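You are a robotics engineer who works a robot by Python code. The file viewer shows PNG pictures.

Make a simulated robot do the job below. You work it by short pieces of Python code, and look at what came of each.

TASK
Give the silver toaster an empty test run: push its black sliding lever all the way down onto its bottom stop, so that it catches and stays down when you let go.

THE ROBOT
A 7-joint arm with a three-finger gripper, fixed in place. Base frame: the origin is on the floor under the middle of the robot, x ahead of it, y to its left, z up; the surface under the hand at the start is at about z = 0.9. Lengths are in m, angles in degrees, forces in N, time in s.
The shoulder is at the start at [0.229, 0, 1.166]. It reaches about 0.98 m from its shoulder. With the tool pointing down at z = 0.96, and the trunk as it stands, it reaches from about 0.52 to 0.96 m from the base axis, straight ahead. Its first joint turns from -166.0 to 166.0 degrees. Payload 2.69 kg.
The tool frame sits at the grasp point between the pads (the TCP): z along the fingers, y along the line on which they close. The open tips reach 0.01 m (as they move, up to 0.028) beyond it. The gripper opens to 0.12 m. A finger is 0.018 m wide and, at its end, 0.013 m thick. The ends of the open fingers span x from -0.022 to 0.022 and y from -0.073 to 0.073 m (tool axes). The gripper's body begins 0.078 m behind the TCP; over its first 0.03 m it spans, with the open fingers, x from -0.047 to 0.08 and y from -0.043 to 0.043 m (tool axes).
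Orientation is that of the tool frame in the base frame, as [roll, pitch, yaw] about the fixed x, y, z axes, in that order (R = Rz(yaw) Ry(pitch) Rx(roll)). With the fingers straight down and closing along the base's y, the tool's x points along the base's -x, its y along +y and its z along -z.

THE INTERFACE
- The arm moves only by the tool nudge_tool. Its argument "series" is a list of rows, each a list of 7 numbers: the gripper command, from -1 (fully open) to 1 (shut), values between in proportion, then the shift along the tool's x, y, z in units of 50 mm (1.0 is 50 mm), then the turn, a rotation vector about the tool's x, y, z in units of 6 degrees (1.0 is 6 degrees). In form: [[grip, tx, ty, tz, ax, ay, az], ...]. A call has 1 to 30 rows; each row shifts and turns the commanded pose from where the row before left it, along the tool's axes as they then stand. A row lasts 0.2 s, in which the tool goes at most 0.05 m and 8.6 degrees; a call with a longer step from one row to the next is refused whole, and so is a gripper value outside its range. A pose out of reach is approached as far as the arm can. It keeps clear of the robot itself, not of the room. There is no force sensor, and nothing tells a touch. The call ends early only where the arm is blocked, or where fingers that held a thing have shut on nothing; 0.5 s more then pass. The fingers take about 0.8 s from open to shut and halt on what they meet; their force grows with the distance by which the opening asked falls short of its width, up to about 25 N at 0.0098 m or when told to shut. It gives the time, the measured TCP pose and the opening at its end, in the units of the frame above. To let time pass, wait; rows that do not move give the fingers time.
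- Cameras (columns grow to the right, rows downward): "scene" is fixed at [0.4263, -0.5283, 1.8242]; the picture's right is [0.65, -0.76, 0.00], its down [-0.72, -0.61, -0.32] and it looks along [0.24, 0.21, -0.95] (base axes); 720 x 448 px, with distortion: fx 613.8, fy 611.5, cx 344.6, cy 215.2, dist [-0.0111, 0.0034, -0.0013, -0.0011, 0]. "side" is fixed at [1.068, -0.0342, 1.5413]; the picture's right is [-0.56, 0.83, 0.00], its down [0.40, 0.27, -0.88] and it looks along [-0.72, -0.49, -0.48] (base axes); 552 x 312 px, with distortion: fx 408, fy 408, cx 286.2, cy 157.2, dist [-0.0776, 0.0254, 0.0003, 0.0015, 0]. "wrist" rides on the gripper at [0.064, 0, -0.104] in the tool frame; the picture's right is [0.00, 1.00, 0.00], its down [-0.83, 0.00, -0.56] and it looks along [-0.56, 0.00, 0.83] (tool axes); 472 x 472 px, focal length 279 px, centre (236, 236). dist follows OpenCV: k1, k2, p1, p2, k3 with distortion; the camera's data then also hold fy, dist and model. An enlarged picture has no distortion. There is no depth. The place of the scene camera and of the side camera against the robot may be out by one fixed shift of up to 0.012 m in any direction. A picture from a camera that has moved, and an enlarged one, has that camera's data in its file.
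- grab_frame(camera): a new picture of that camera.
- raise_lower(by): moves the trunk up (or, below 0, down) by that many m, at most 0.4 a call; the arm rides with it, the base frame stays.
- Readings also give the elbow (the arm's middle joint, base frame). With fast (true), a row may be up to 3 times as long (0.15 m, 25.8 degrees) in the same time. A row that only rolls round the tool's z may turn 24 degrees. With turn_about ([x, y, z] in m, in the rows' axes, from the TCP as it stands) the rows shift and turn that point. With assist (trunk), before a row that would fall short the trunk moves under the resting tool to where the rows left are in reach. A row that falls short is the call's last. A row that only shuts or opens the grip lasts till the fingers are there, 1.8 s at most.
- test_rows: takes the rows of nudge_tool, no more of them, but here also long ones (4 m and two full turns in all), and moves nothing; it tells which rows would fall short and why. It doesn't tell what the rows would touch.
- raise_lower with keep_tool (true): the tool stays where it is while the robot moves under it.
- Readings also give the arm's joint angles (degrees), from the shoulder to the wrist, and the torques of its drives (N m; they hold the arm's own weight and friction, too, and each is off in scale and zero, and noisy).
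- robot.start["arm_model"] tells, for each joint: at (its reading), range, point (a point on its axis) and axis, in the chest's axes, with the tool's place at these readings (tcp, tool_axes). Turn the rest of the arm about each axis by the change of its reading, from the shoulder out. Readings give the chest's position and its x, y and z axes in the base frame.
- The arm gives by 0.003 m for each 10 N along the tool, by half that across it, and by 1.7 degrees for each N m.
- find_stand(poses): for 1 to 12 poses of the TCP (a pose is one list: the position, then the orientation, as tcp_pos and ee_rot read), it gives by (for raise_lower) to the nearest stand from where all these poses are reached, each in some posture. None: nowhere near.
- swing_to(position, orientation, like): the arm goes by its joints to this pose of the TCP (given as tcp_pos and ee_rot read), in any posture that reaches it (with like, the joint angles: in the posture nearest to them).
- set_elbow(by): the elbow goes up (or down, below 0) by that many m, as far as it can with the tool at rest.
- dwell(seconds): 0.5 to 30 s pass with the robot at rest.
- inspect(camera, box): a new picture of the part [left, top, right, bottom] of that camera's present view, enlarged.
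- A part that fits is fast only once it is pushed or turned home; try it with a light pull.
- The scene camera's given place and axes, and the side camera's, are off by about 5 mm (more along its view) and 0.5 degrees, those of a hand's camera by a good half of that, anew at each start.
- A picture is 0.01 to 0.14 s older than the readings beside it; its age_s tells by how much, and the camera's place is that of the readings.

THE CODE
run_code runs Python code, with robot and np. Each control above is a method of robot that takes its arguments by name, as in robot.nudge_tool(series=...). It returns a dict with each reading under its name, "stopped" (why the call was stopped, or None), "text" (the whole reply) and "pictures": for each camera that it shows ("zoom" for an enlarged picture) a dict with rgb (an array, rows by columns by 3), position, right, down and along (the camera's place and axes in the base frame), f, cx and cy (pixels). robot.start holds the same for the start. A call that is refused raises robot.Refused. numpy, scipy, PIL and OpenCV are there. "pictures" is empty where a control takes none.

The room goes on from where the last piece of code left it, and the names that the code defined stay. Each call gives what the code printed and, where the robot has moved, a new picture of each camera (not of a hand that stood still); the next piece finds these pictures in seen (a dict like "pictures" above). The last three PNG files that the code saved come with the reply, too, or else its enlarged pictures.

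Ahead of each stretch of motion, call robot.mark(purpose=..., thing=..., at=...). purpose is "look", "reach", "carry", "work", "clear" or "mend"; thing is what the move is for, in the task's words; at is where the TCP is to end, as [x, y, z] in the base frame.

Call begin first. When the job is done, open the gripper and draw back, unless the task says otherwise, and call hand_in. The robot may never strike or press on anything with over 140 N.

Request:
begin()

```text
The code runs in /workdir/runs/start0.
time_s: 0.0
tcp_pos: [0.5496, -0.2043, 1.2431]
ee_rot: [-180.0, 0.0, 180.0]
grip_width: 0.1201
joint angles: [25.5, 0.0, -7.0, 109.3, 0.0, 70.7, -32.5]
joint torques: [0.25, -15.45, -0.07, -7.21, 0.05, 0.09, -0.03]
elbow: [0.2626, -0.0209, 1.5575]
trunk travel left (down, up): [-0.463, 0.123]
chest position: [0.2305, 0.0011, 1.1649]
chest axes: [[1.0, 0.0, -0.0005], [0.0, 1.0, 0.0001], [0.0005, -0.0001, 1.0]]
at 0 s; pictures: scene, wrist, side
```

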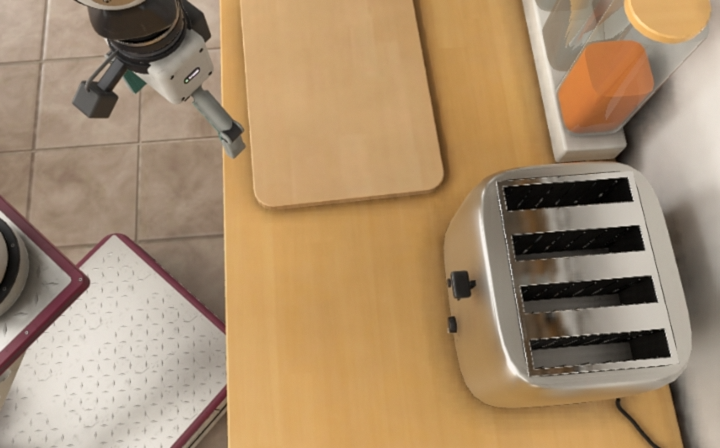

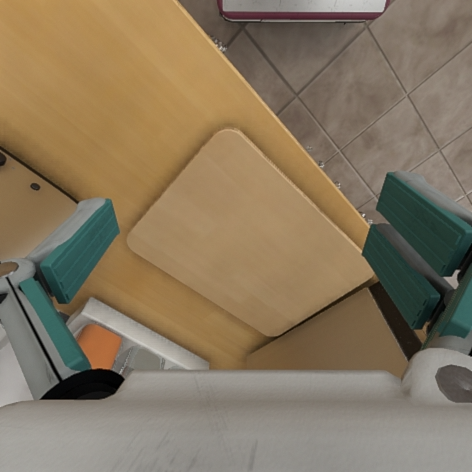

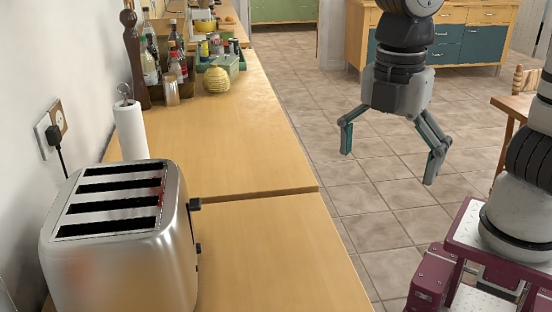

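```python
print(robot.start.keys())
print(robot.start['arm_model'])
for k,p in robot.start['pictures'].items():
    print(k,{a:b for a,b in p.items() if a!='rgb'})
a=robot.inspect(camera='scene',box=[420,240,520,350])
b=robot.inspect(camera='side',box=[150,180,250,300])
print(a['text'])
print({k:v for k,v in a['pictures']['zoom'].items() if k!='rgb'})
print({k:v for k,v in b['pictures']['zoom'].items() if k!='rgb'})
```

```text
dict_keys(['stopped', 'text', 'time_s', 'tcp_pos', 'ee_rot', 'grip_width', 'joint angles', 'joint torques', 'elbow', 'trunk travel left (down, up)', 'chest position', 'chest axes', 'pictures', 'arm_model'])
{'at': [25.46, -0.03, -7.02, 109.33, 0.01, 70.7, -32.48], 'range': [[-164.0, 164.0], [-84.0, 118.0], [-147.0, 147.0], [2.0, 147.0], [-164.0, 164.0], [-115.0, 115.0], [-172.0, 172.0]], 'point': [[-0.0005, 0.0001, -0.1565], [-0.0006, 0.0001, 0.0014], [-0.0007, 0.0002, 0.119], [0.0315, -0.0205, 0.3936], [0.1309, -0.0837, 0.3932], [0.3192, -0.2036, 0.3152], [0.3192, -0.2036, 0.2452]], 'axis': [[0.0005, -0.0001, -1.0], [0.4299, 0.9029, 0.0001], [-0.001, 0.0003, 1.0], [0.537, 0.8436, 0.0003], [0.7964, -0.5068, -0.3301], [0.537, 0.8436, 0.0004], [0.0006, 0.0001, -1.0]], 'slides': [False, False, False, False, False, False, False], 'tcp': [0.3193, -0.2035, 0.0798], 'tool_axes': [[-1.0, 0.0001, -0.0006], [0.0001, 1.0, 0.0001], [0.0006, 0.0001, -1.0]]}
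scene {'position': array([ 0.4263, -0.5283,  1.8242]), 'right': array([ 0.6473, -0.7622,  0.    ]), 'down': array([-0.7219, -0.6131, -0.321 ]), 'along': array([ 0.2447,  0.2078, -0.9471]), 'f': 613.8, 'cx': 344.6, 'cy': 215.2, 'fy': 611.5, 'dist': array([-0.0111,  0.0034, -0.0013, -0.0011,  0.    ]), 'model': 'radial', 'age_s': 0.096}
wrist {'position': array([ 0.4841, -0.2039,  1.3454]), 'right': array([-0.0039,  1.    , -0.001 ]), 'down': array([0.8314, 0.0037, 0.5557]), 'along': array([ 0.5557,  0.0013, -0.8314]), 'f': 278.8, 'cx': 236.0, 'cy': 236.0, 'age_s': 0.032}
side {'position': array([ 1.068 , -0.0342,  1.5413]), 'right': array([-0.5623,  0.827 ,  0.    ]), 'down': array([ 0.3997,  0.2718, -0.8754]), 'along': array([-0.7239, -0.4922, -0.4834]), 'f': 408.0, 'cx': 286.2, 'cy': 157.2, 'fy': 408.0, 'dist': array([-0.0776,  0.0254,  0.0003,  0.0015,  0.    ]), 'model': 'radial', 'age_s': 0.086}
4.06 times; it has an f, cx and cy of its own
{'position': array([ 0.4263, -0.5283,  1.8242]), 'right': array([ 0.6473, -0.7622,  0.    ]), 'down': array([-0.7219, -0.6131, -0.321 ]), 'along': array([ 0.2447,  0.2078, -0.9471]), 'f': 2493.0, 'cx': -150.5, 'cy': -101.4, 'age_s': 0.096}
{'position': array([ 1.068 , -0.0342,  1.5413]), 'right': array([-0.5623,  0.827 ,  0.    ]), 'down': array([ 0.3997,  0.2718, -0.8754]), 'along': array([-0.7239, -0.4922, -0.4834]), 'f': 1047.4, 'cx': 500.6, 'cy': -58.7, 'age_s': 0.086}
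at 0 s; pictures: 002_zoom.png, 003_zoom.png
```

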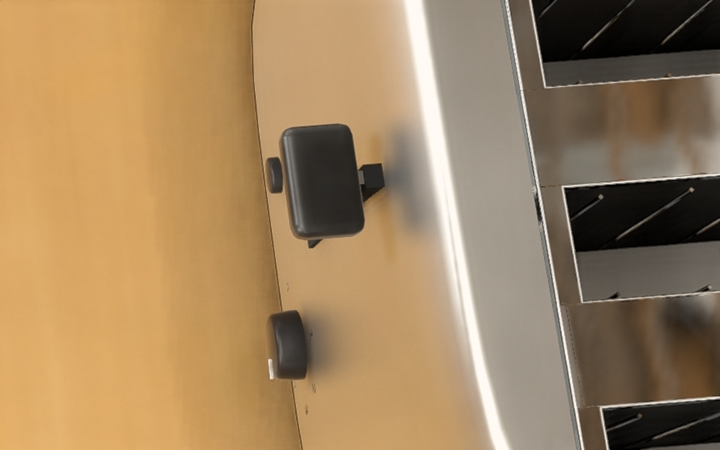

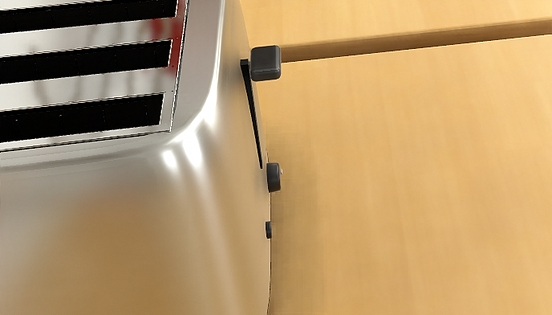

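```python
from PIL import Image
import cv2
def save(p,name,s=1):
    im=Image.fromarray(p['rgb'].astype(np.uint8))
    if s!=1: im=im.resize((im.width*s,im.height*s),Image.BICUBIC)
    im.save(name)
A=robot.inspect(camera='scene',box=[425,262,500,337])['pictures']['zoom']
B=robot.inspect(camera='side',box=[150,190,250,280])['pictures']['zoom']
C=robot.inspect(camera='wrist',box=[0,130,100,230])['pictures']['zoom']
save(A,'A.png',2);save(B,'B.png',3);save(C,'C.png',2)
for p in (A,B,C): print({k:v for k,v in p.items() if k!='rgb'},p['rgb'].shape)
```

```text
{'position': array([ 0.4263, -0.5283,  1.8242]), 'right': array([ 0.6473, -0.7622,  0.    ]), 'down': array([-0.7219, -0.6131, -0.321 ]), 'along': array([ 0.2447,  0.2078, -0.9471]), 'f': 3653.1, 'cx': -343.1, 'cy': -280.0, 'age_s': 0.096} (450, 720, 3)
{'position': array([ 1.068 , -0.0342,  1.5413]), 'right': array([-0.5623,  0.827 ,  0.    ]), 'down': array([ 0.3997,  0.2718, -0.8754]), 'along': array([-0.7239, -0.4922, -0.4834]), 'f': 1397.2, 'cx': 575.2, 'cy': -112.7, 'age_s': 0.086} (315, 552, 3)
{'position': array([ 0.4841, -0.2039,  1.3454]), 'right': array([-0.0039,  1.    , -0.001 ]), 'down': array([0.8314, 0.0037, 0.5557]), 'along': array([ 0.5557,  0.0013, -0.8314]), 'f': 1316.0, 'cx': 1113.9, 'cy': 500.3, 'age_s': 0.032} (472, 472, 3)
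at 0 s; pictures: A.png, B.png, C.png
```

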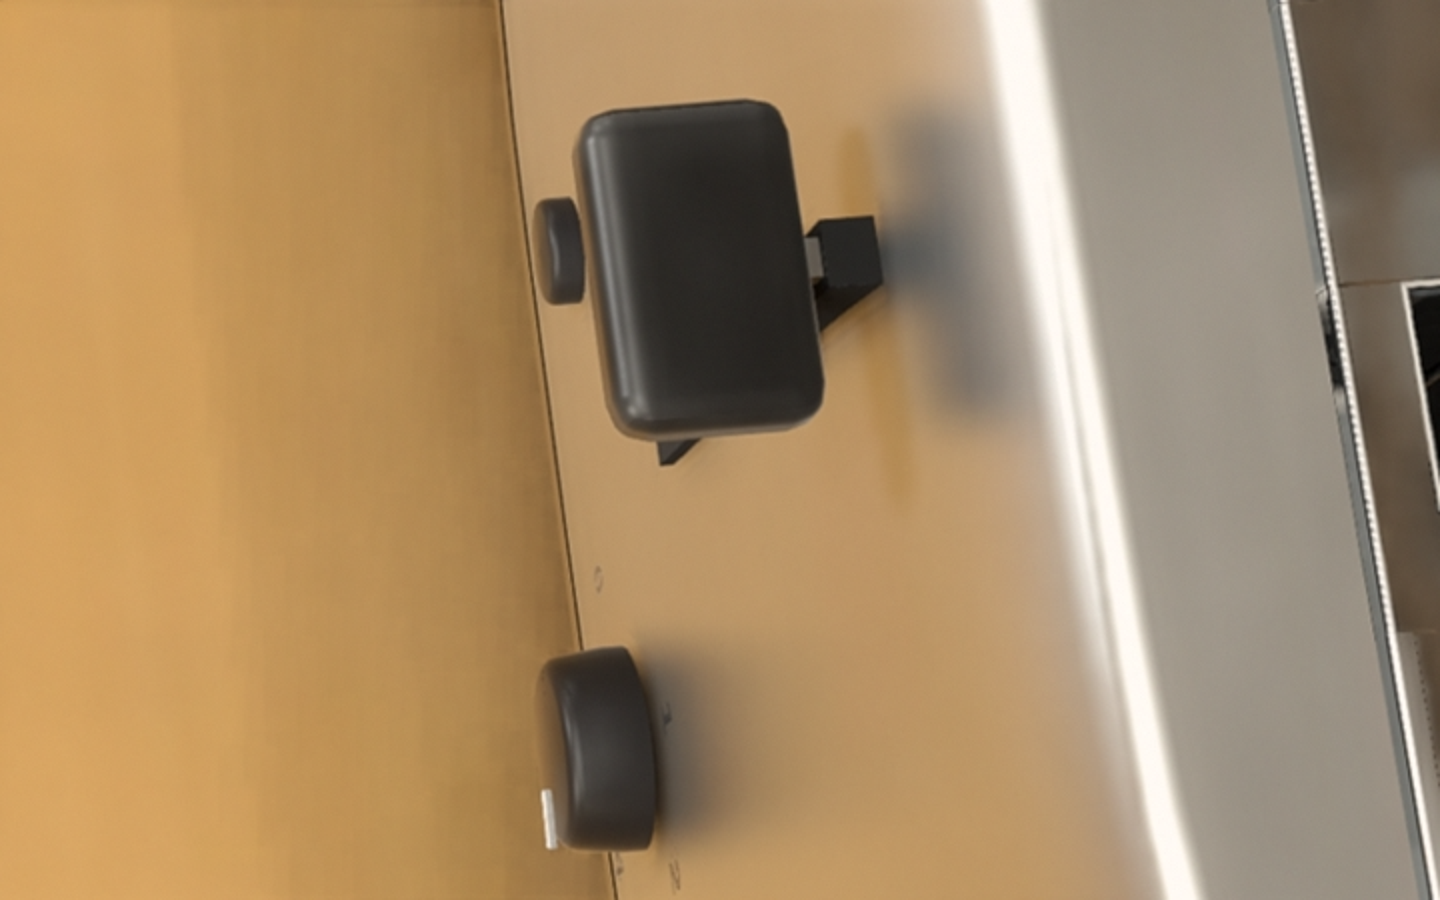

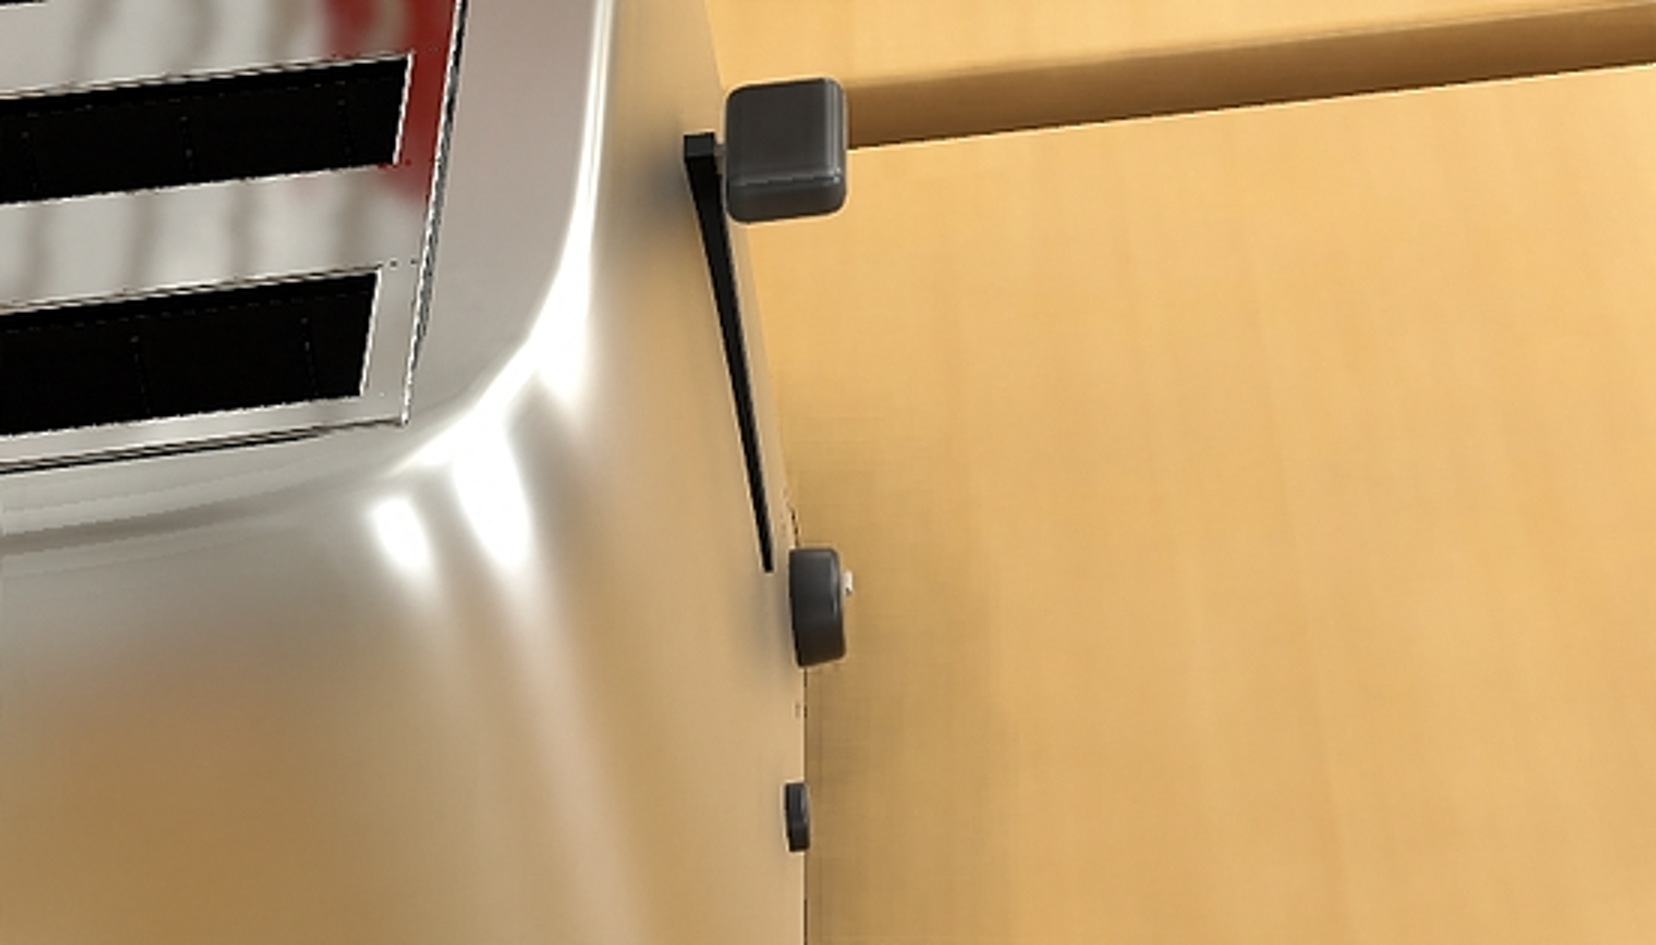

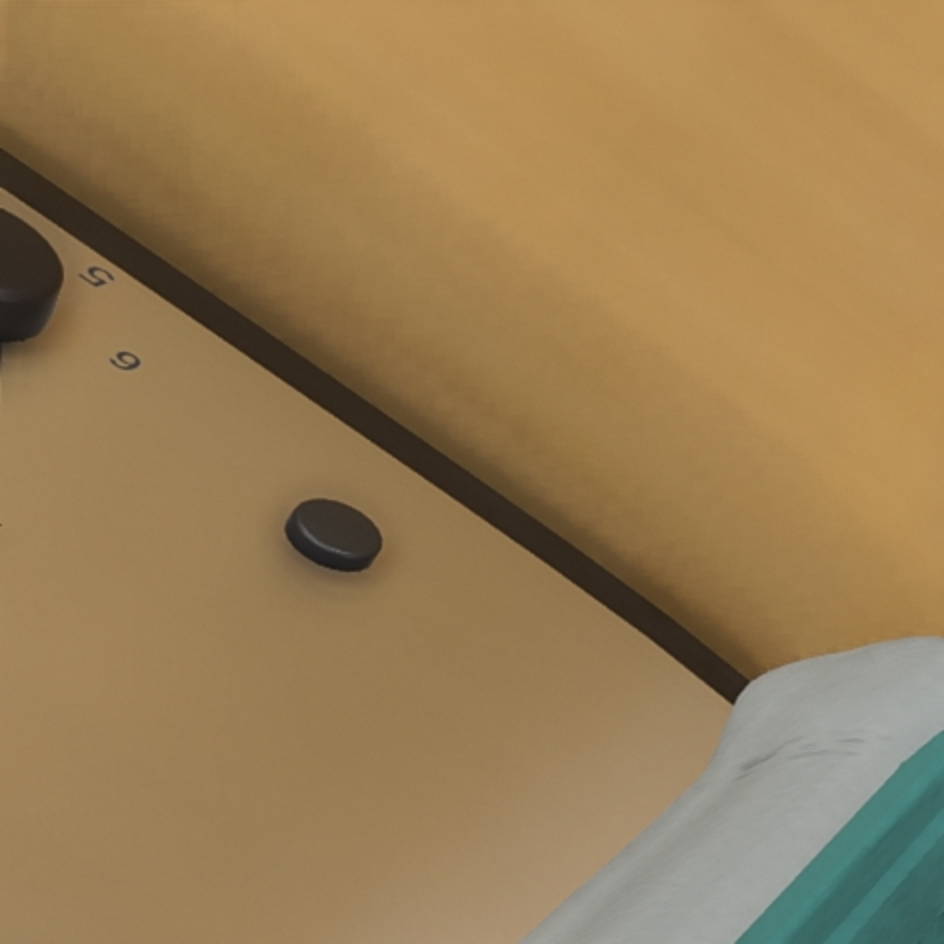

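```python
def ray(p,u,v,s=1):
    u=(u+.5)/s-.5; v=(v+.5)/s-.5
    if 'dist' in p:
        K=np.array([[p['f'],0,p['cx']],[0,p['fy'],p['cy']],[0,0,1]])
        x,y=cv2.undistortPoints(np.array([[[u,v]]],float),K,p['dist'])[0,0]
    else: x=(u-p['cx'])/p['f']; y=(v-p['cy'])/p['f']
    d=p['along']+x*p['right']+y*p['down']
    return np.array(p['position']),d/np.linalg.norm(d)
def tri(*rs):
    M=np.zeros((3,3));b=np.zeros(3)
    for o,d in rs:
        P=np.eye(3)-np.outer(d,d);M+=P;b+=P@o
    X=np.linalg.solve(M,b)
    return X.round(4),[round(float(np.linalg.norm(np.cross(X-o,d))),4) for o,d in rs]
def atz(r,z):
    o,d=r; return o+d*(z-o[2])/d[2]
def proj(p,X,s=1):
    q=np.array(X)-p['position']; x=q@p['right']/(q@p['along']); y=q@p['down']/(q@p['along'])
    return np.array([(p['cx']+p['f']*x+.5)*s-.5,(p['cy']+p.get('fy',p['f'])*y+.5)*s-.5])
print('lever top centre',tri(ray(A,708,262,2),ray(B,782,132,3)))
print('slot top front',tri(ray(A,822,253,2),ray(B,714,142,3)))
print('slot top back',tri(ray(A,878,250,2),ray(B,685,145,3)))
print('slot bottom far',tri(ray(A,660,464,2),ray(B,772,562,3)))
print('button',tri(ray(A,552,252,2),ray(B,802,817,3),ray(C,334,528,2)), tri(ray(A,552,252,2),ray(B,802,817,3)))
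print('dial pointer',tri(ray(A,549,820,2),ray(B,848,583,3)))
S=robot.start['pictures']['scene'];D=robot.start['pictures']['side']
print('top plate corner near-front',tri(ray(S,497,181),ray(B,405,424,3)))
print('top plate corner far-front',tri(ray(S,529,377),ray(D,167,160)))
print('top plate corner near-back',tri(ray(S,633,171),ray(D,51,243)))
print('top plate corner far-back',tri(ray(S,679,363),ray(D,83,167)))
```

```text
lever top centre (array([ 0.6407, -0.5339,  1.0922]), [0.001, 0.001])
slot top front (array([ 0.6494, -0.5424,  1.0916]), [0.0013, 0.0013])
slot top back (array([ 0.6531, -0.5464,  1.0916]), [0.001, 0.001])
slot bottom far (array([ 0.6482, -0.5447,  0.9896]), [0.0011, 0.0011])
button (array([ 0.6669, -0.5201,  0.9453]), [0.0046, 0.0058, 0.0075]) (array([ 0.67  , -0.5198,  0.9536]), [0.0012, 0.0012])
dial pointer (array([ 0.6156, -0.5611,  0.9525]), [0.0013, 0.0013])
top plate corner near-front (array([ 0.7615, -0.4889,  1.1261]), [0.0001, 0.0001])
top plate corner far-front (array([ 0.5957, -0.6549,  1.1258]), [0.0021, 0.0021])
top plate corner near-back (array([ 0.8808, -0.6087,  1.1246]), [0.0015, 0.0015])
top plate corner far-back (array([ 0.7163, -0.7742,  1.1273]), [0.0022, 0.0022])
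at 0 s; pictures: none, as the robot has not moved
```

```python
G1=robot.inspect(camera='side',box=[310,60,480,195])['pictures']['zoom']
G2=robot.inspect(camera='scene',box=[60,30,270,170])['pictures']['zoom']
save(G1,'G1.png',3);save(G2,'G2.png',2);save(robot.start['pictures']['wrist'],'W.png',2)
T=np.array(robot.start['tcp_pos'])
for x,y in [(0,-0.06),(0,-0.073),(0.022,0.06),(-0.022,0.06),(0.022,0.073),(-0.022,0.073)]:
    X=T+[-x,y,-0.01]
    print(x,y,proj(G1,X,3).round(),proj(G2,X,2).round(),proj(robot.start['pictures']['wrist'],X,2).round())
```

```text
0 -0.06 [514. 681.] [1130.  818.] [212. 437.]
0 -0.073 [463. 666.] [1188.  865.] [156. 437.]
0.022 0.06 [1072.  793.] [527. 488.] [755. 349.]
-0.022 0.06 [1006.  887.] [714. 314.] [706. 514.]
0.022 0.073 [1134.  811.] [474. 443.] [816. 349.]
-0.022 0.073 [1071.  907.] [661. 271.] [757. 514.]
at 0 s; pictures: G1.png, G2.png, W.png
```

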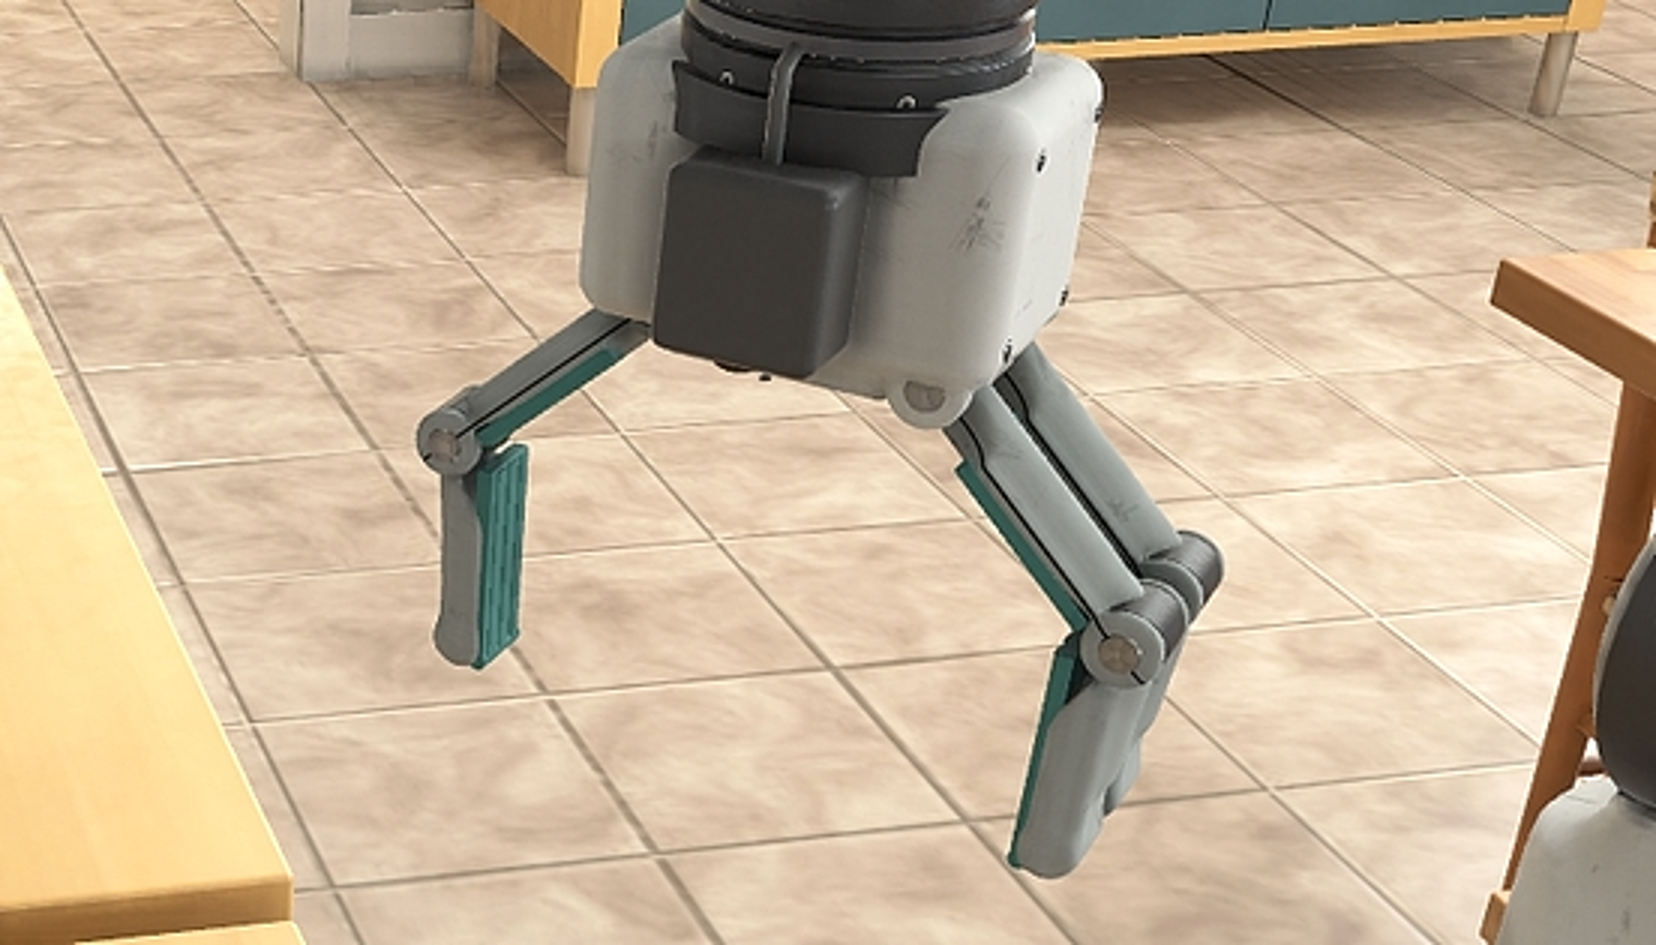

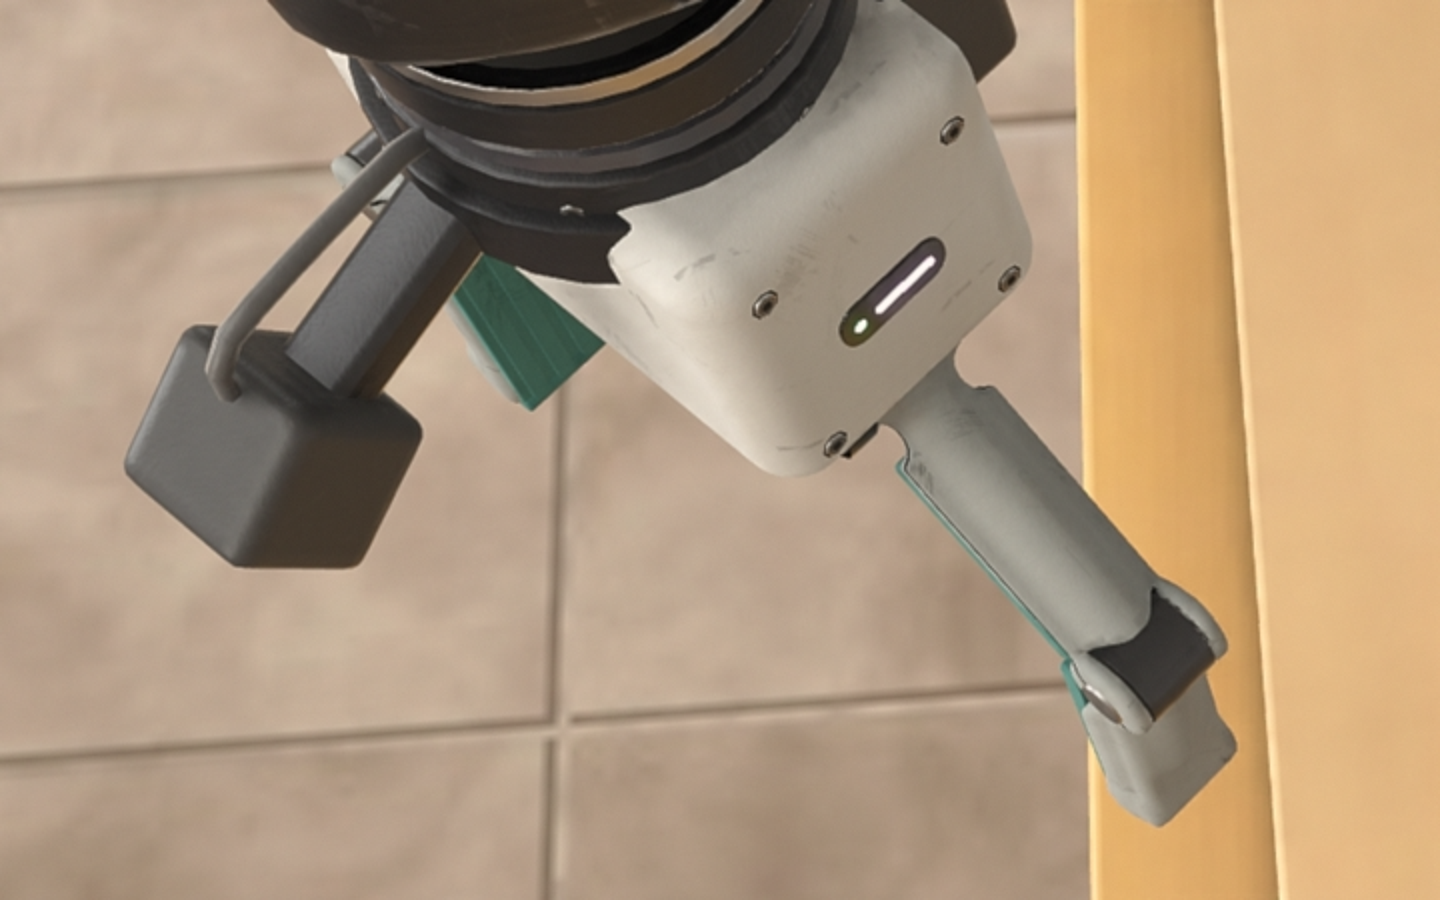

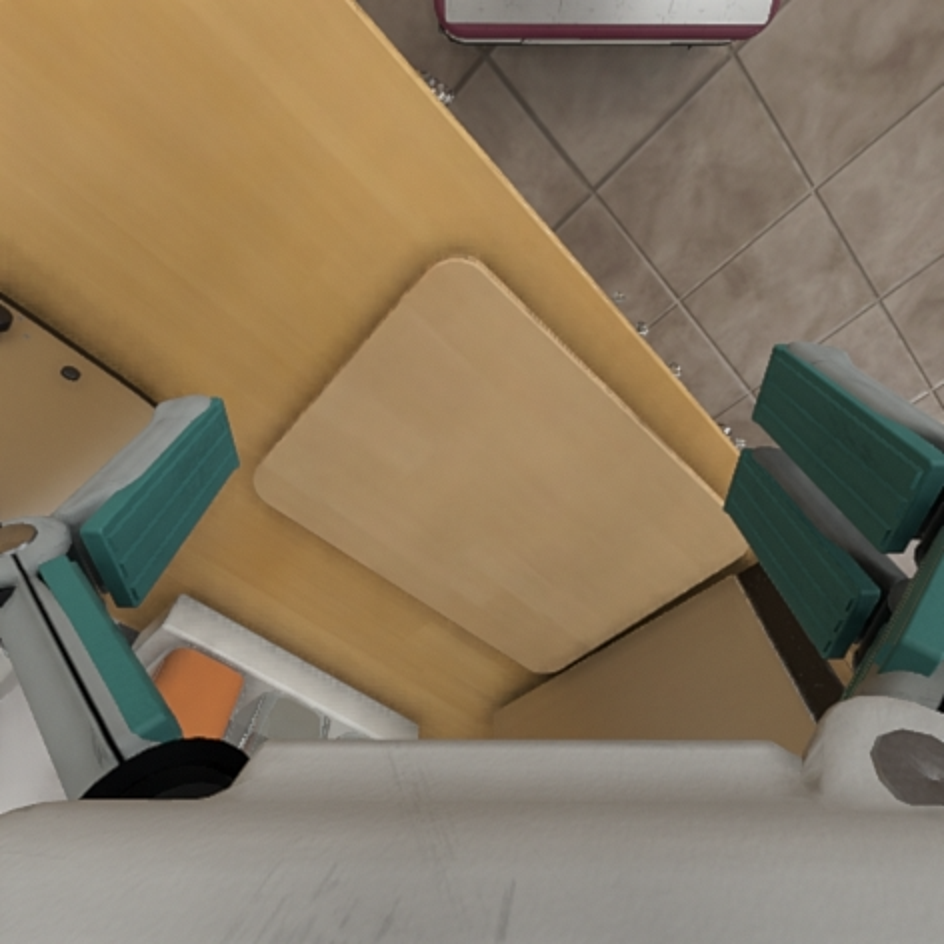

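```python
from scipy.spatial.transform import Rotation as Rot, Slerp
from scipy.optimize import least_squares
obs=[(G1,3,T+[0.022,0.06,-0.01],(1010,865)),(G1,3,T+[0.009,-0.06,-0.01],(483,668)),(G1,3,T+[-0.009,-0.06,-0.01],(520,638)),(G2,2,T+[-0.022,0.06,-0.01],(532,409)),(G2,2,T+[0,-0.073,-0.006],(1198,789))]
f=lambda d:np.concatenate([proj(p,X+d,s)-np.array(u) for p,s,X,u in obs])
r=least_squares(f,np.zeros(3));print('apparent-true',r.x.round(4),r.fun.round(1))
shift=r.x
L=np.array([0.6407,-0.5339,1.0922])-shift
print('lever',L)
for u in [(590,115),(780,98),(825,420),(622,432)]: print(atz(ray(A,*u,2),1.0905).round(4))
n=np.array([-1,1,0])/2**.5; t=np.array([1,1,0])/2**.5; up=np.array([0,0,1.])
th=np.radians(20)
zt=-n*np.sin(th)-up*np.cos(th); xt=-t; yt=np.cross(zt,xt)
Rg=np.column_stack([xt,yt,zt]);print(Rg.round(3))
def Rof(r): return Rot.from_euler('xyz',r['ee_rot'],degrees=True).as_matrix()
def rows_from(p0,R0,poses,grips):
    rows=[];p=np.array(p0);R=R0
    for (q,Q),g in zip(poses,grips):
        rows.append([float(g)]+list(R.T@(q-p)/0.05)+list(np.degrees(Rot.from_matrix(R.T@Q).as_rotvec())/6))
        p,R=q,Q
    return [[float(x) for x in r] for r in rows]
tip=L+0.007*n+0.03*up
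P1=tip-0.027*zt
print(P1)
R0=Rof(robot.start)
N=14
sl=Slerp([0,1],Rot.from_matrix([R0,Rg]))
ss=[(1-np.cos(np.pi*(i+1)/N))/2 for i in range(N)]
poses=[]
for s in ss:
    q=T+(P1-T)*s; q[2]=T[2]+(P1[2]-T[2])*s**1.7
    poses.append((q,sl(min(s,1)).as_matrix()))
grips=[min(1,-1+2*(i+1)/8) for i in range(N)]
rows=rows_from(T,R0,poses,grips)
print(np.round(rows,2))
down=rows_from(P1,Rg,[(P1-up*0.045*(i+1),Rg) for i in range(3)],[1]*3)
print(robot.test_rows(series=rows+down)['text'])
```

```text
apparent-true [0.0084 0.0015 0.0113] [-1.2 -4.5  6.1  1.5  5.3 -0.1  3.9  5.9  3.5 -4.8]
lever [ 0.63227652 -0.53539257  1.08087611]
[ 0.645  -0.5147  1.0905]
[ 0.659  -0.5285  1.0905]
[ 0.6351 -0.552   1.0905]
[ 0.6208 -0.5371  1.0905]
[[-0.707 -0.664  0.242]
 [-0.707  0.664 -0.242]
 [-0.    -0.342 -0.94 ]]
[ 0.62079696 -0.52391301  1.13624781]
[[-0.75 -0.02 -0.08  0.    0.04 -0.02 -0.09]
 [-0.5  -0.05 -0.24  0.01  0.12 -0.05 -0.27]
 [-0.25 -0.07 -0.38  0.04  0.19 -0.08 -0.44]
 [ 0.   -0.07 -0.51  0.1   0.25 -0.1  -0.59]
 [ 0.25 -0.04 -0.61  0.17  0.3  -0.12 -0.7 ]
 [ 0.5   0.01 -0.67  0.24  0.33 -0.14 -0.78]
 [ 0.75  0.07 -0.69  0.32  0.35 -0.15 -0.83]
 [ 1.    0.14 -0.66  0.38  0.35 -0.15 -0.83]
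 [ 1.    0.19 -0.59  0.42  0.33 -0.14 -0.78]
 [ 1.    0.22 -0.5   0.42  0.3  -0.12 -0.7 ]
 [ 1.    0.22 -0.38  0.38  0.25 -0.1  -0.59]
 [ 1.    0.18 -0.27  0.3   0.19 -0.08 -0.44]
 [ 1.    0.12 -0.16  0.19  0.12 -0.05 -0.27]
 [ 1.    0.04 -0.05  0.07  0.04 -0.02 -0.09]]
every row is in reach
at 0 s; pictures: scene, wrist, side
```

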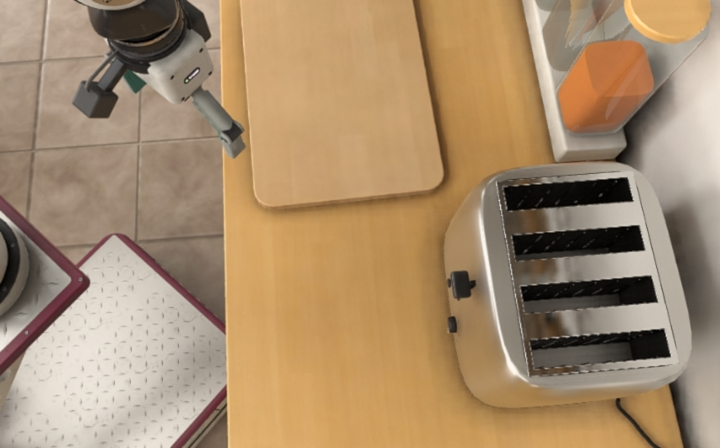

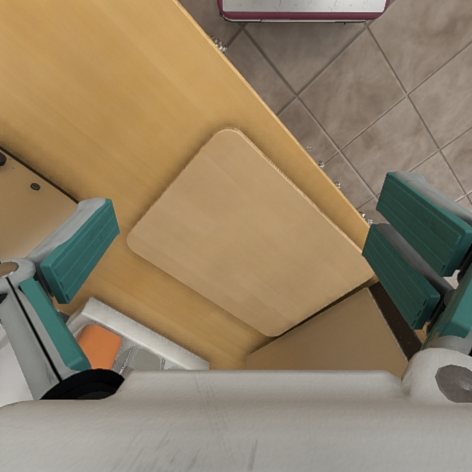

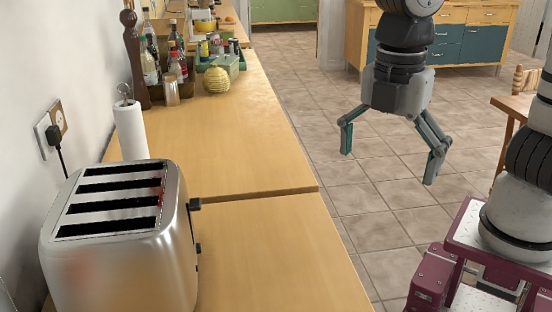

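```python
robot.mark(purpose='reach',thing="toaster's black sliding lever",at=[float(x) for x in P1])
r1=robot.nudge_tool(series=rows)
print(r1['text'])
```

```text
time_s: 3.9
tcp_pos: [0.6211, -0.5224, 1.1387]
ee_rot: [-159.8, 0.0, -135.1]
grip_width: 0.0
joint angles: [51.2, 32.3, -4.6, 83.4, 8.1, 44.7, -104.3]
joint torques: [0.09, -32.16, -0.53, -7.32, 0.06, -0.57, -0.01]
elbow: [0.3797, -0.19, 1.4762]
joints allow a turn about the tool's z of: [310.0, -110.0]
trunk travel left (down, up): [-0.463, 0.123]
chest position: [0.2286, -0.0008, 1.1642]
chest axes: [[1.0, 0.0, -0.0006], [0.0, 1.0, 0.0007], [0.0006, -0.0007, 1.0]]
at 4 s; pictures: scene, wrist, side
```

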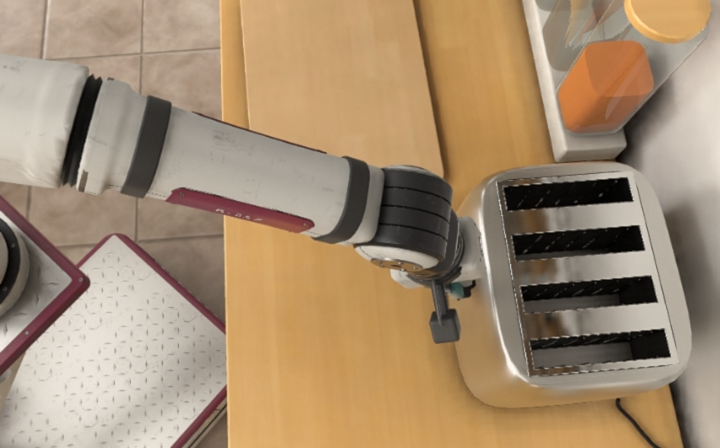

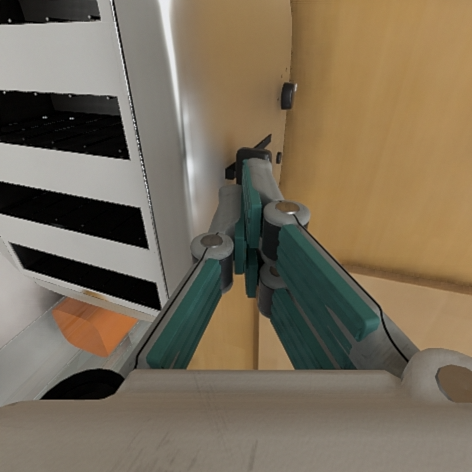

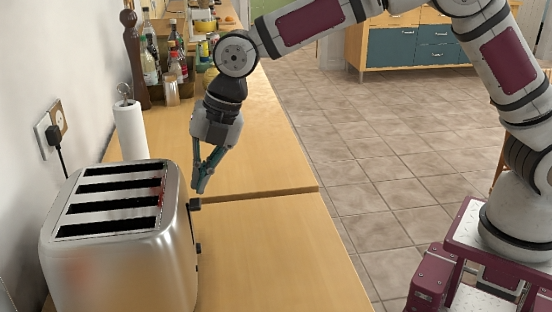

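```python
A2=robot.inspect(camera='scene',box=[425,262,500,337])['pictures']['zoom']
B2=robot.inspect(camera='side',box=[150,165,245,219])['pictures']['zoom']
C2=robot.inspect(camera='wrist',box=[190,110,310,230])['pictures']['zoom']
save(A2,'A.png',2);save(B2,'B.png',3);save(C2,'C.png',2)
T1=np.array(r1['tcp_pos']);R1=Rof(r1)
for q in [(0,0,0.027),(0.022,0,0.027),(-0.022,0,0.027),(0,-0.013,0.022),(0.009,-0.013,0.022)]:
    X=T1+R1@q
    print(q,proj(A2,X+shift,2).round(),proj(B2,X+shift,3).round(),proj(C2,X,2).round())
print(proj(C2,L,2))
```

```text
(0, 0, 0.027) [698. 183.] [837. 406.] [351. 722.]
(0.022, 0, 0.027) [730. 405.] [838. 299.] [351. 395.]
(-0.022, 0, 0.027) [667. -34.] [837. 519.] [351. 999.]
(0, -0.013, 0.022) [822. 154.] [729. 344.] [149. 757.]
(0.009, -0.013, 0.022) [836. 245.] [730. 300.] [141. 627.]
[403.3359107  516.62709116]
at 4 s; pictures: A.png, B.png, C.png
```

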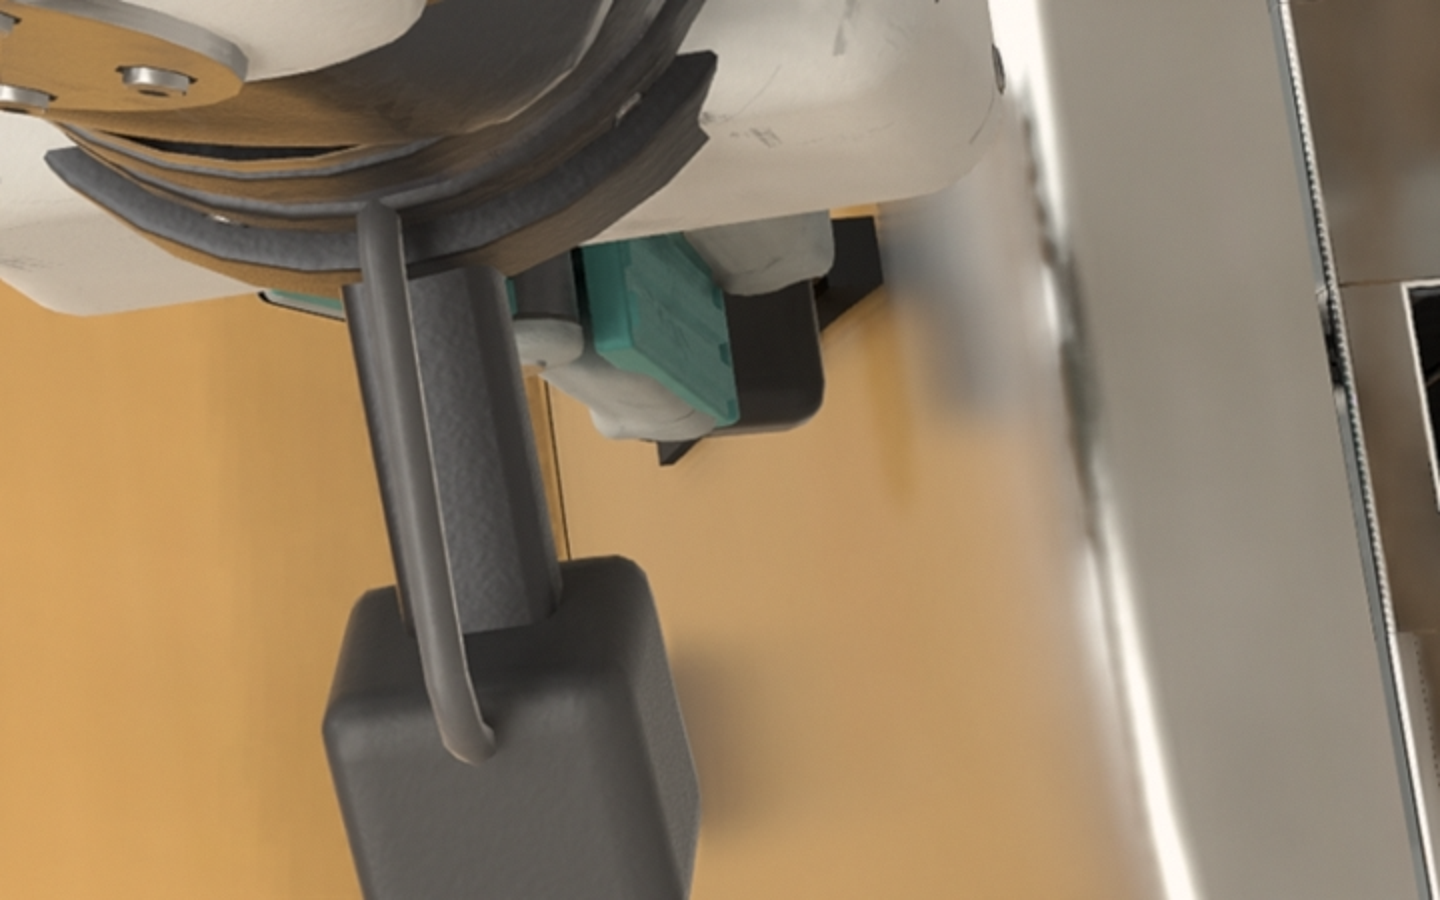

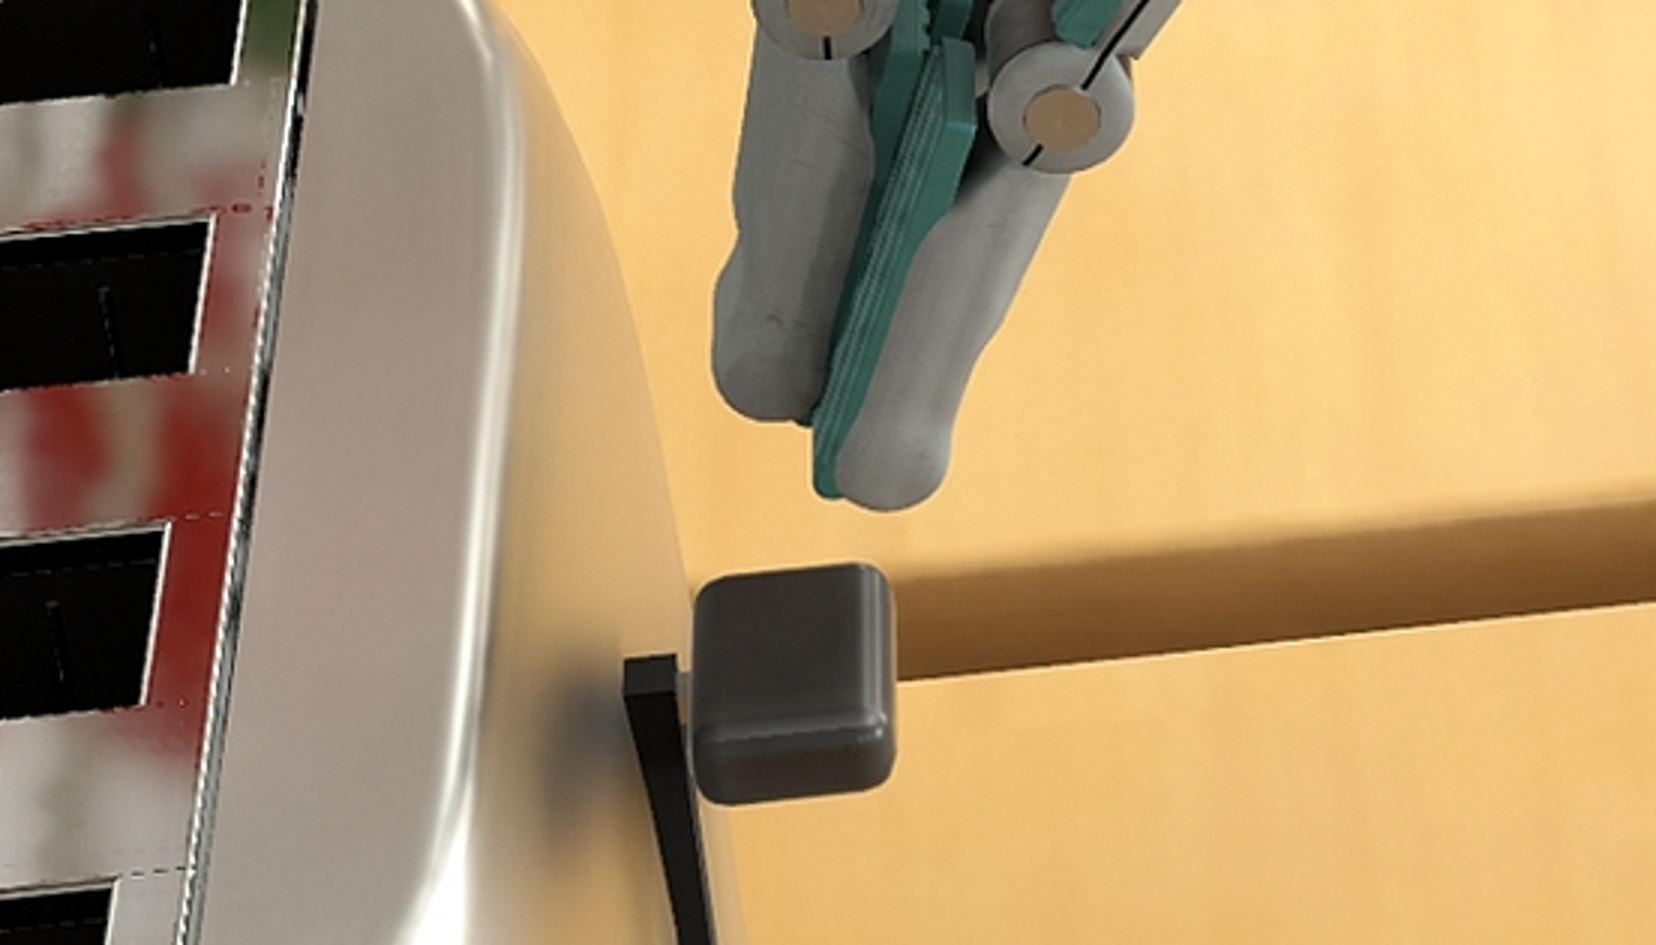

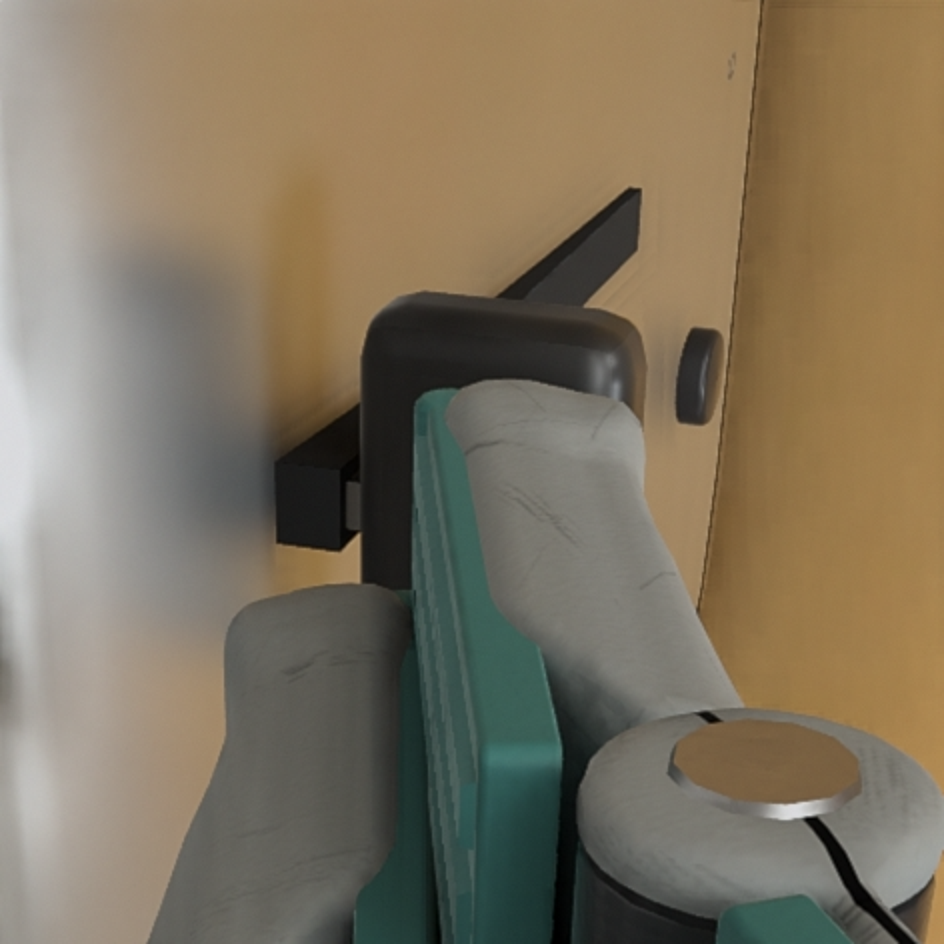

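```python
obs=[(B2,3,T1+R1@[-0.022,0,0.027],(813,495)),(A2,2,T1+R1@[0.022,0,0.027],(740,423))]
r=least_squares(f,np.zeros(3));print('apparent-true',r.x.round(4),r.fun.round(1))
sh2=r.x
tipapp=T1+R1@[0,0,0.027]+sh2
for name,X in [('lever',[0.6407,-0.5339,1.0922]),('slot top front',[0.6494,-0.5424,1.0916]),('slot bottom',[0.6482,-0.5447,0.9896]),('dial',[0.6156,-0.5611,0.9525])]:
    d=np.array(X)-tipapp; print(name,'n,t,z',round(d@n,4),round(d@t,4),round(d[2],4))
def ont(r,X0):
    o,d=r; return o+d*((X0-o)@t)/(d@t)
for name,u in [('finger back',(712,340)),('lever outer',(896,690)),('slot front',(677,675)),('outer finger back',(950,450))]:
    d=ont(ray(B2,*u,3),tipapp)-tipapp; print(name,round(d@n,4),round(d[2],4))
d=ont(ray(B,773,566,3),tipapp)-tipapp;print('slot bottom',d@n,d[2])
d=ont(ray(B2,790,738,3),tipapp+0.016*t)-tipapp;print('lever near top',d@n,d[2])
d=ont(ray(B2,790,800,3),tipapp+0.016*t)-tipapp;print('lever near bottom',d@n,d[2])
```

```text
apparent-true [ 0.0079 -0.0009  0.013 ] [ 9.9  1.2  9.1 -0.8]
lever n,t,z -0.0065 0.0008 -0.0341
slot top front n,t,z -0.0186 0.0009 -0.0347
slot bottom n,t,z -0.0194 -0.0015 -0.1367
dial n,t,z -0.008 -0.0362 -0.1738
finger back -0.0111 0.007
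lever outer 0.0036 -0.041
slot front -0.0197 -0.0359
outer finger back 0.0125 -0.0101
slot bottom -0.020193099672816333 -0.13619316656872404
lever near top -0.007204189432328762 -0.03466127799298557
lever near bottom -0.00807650546450867 -0.04283918111245644
at 4 s; pictures: none, as the robot has not moved
```

```python
ds=[0.008,0.018,0.027,0.035,0.045,0.057,0.069,0.081,0.093,0.103,0.111,0.117,0.121,0.124]
poses=[(P1-n*0.0032*min(1,d/0.02)+t*0.0005*min(1,d/0.02)-up*d,Rg) for d in ds]
P2=poses[-1][0]
robot.mark(purpose='work',thing="toaster's black sliding lever",at=[float(x) for x in P2])
r2=robot.nudge_tool(series=rows_from(P1,Rg,poses,[1]*len(ds)))
print(r2['text'],P2)
B3=robot.inspect(camera='side',box=[150,210,245,264])['pictures']['zoom']
C3=robot.inspect(camera='wrist',box=[190,110,310,230])['pictures']['zoom']
save(B3,'B.png',3);save(C3,'C.png',2)
```

```text
time_s: 6.8
tcp_pos: [0.6213, -0.5233, 1.0213]
ee_rot: [-159.6, 0.0, -135.2]
grip_width: 0.0
joint angles: [52.8, 40.5, -2.1, 89.9, 9.0, 29.8, -106.1]
joint torques: [0.4, -22.14, 0.1, -4.16, 0.03, -1.11, -0.02]
elbow: [0.403, -0.2273, 1.4393]
joints allow a turn about the tool's z of: [320.0, -120.0]
trunk travel left (down, up): [-0.463, 0.123]
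chest position: [0.2285, 0.0003, 1.165]
chest axes: [[1.0, 0.0, -0.0001], [0.0, 1.0, 0.0], [0.0001, 0.0, 1.0]] [ 0.62341326 -0.5258222   1.01224781]
at 7 s; pictures: scene, wrist, side, B.png, C.png
```

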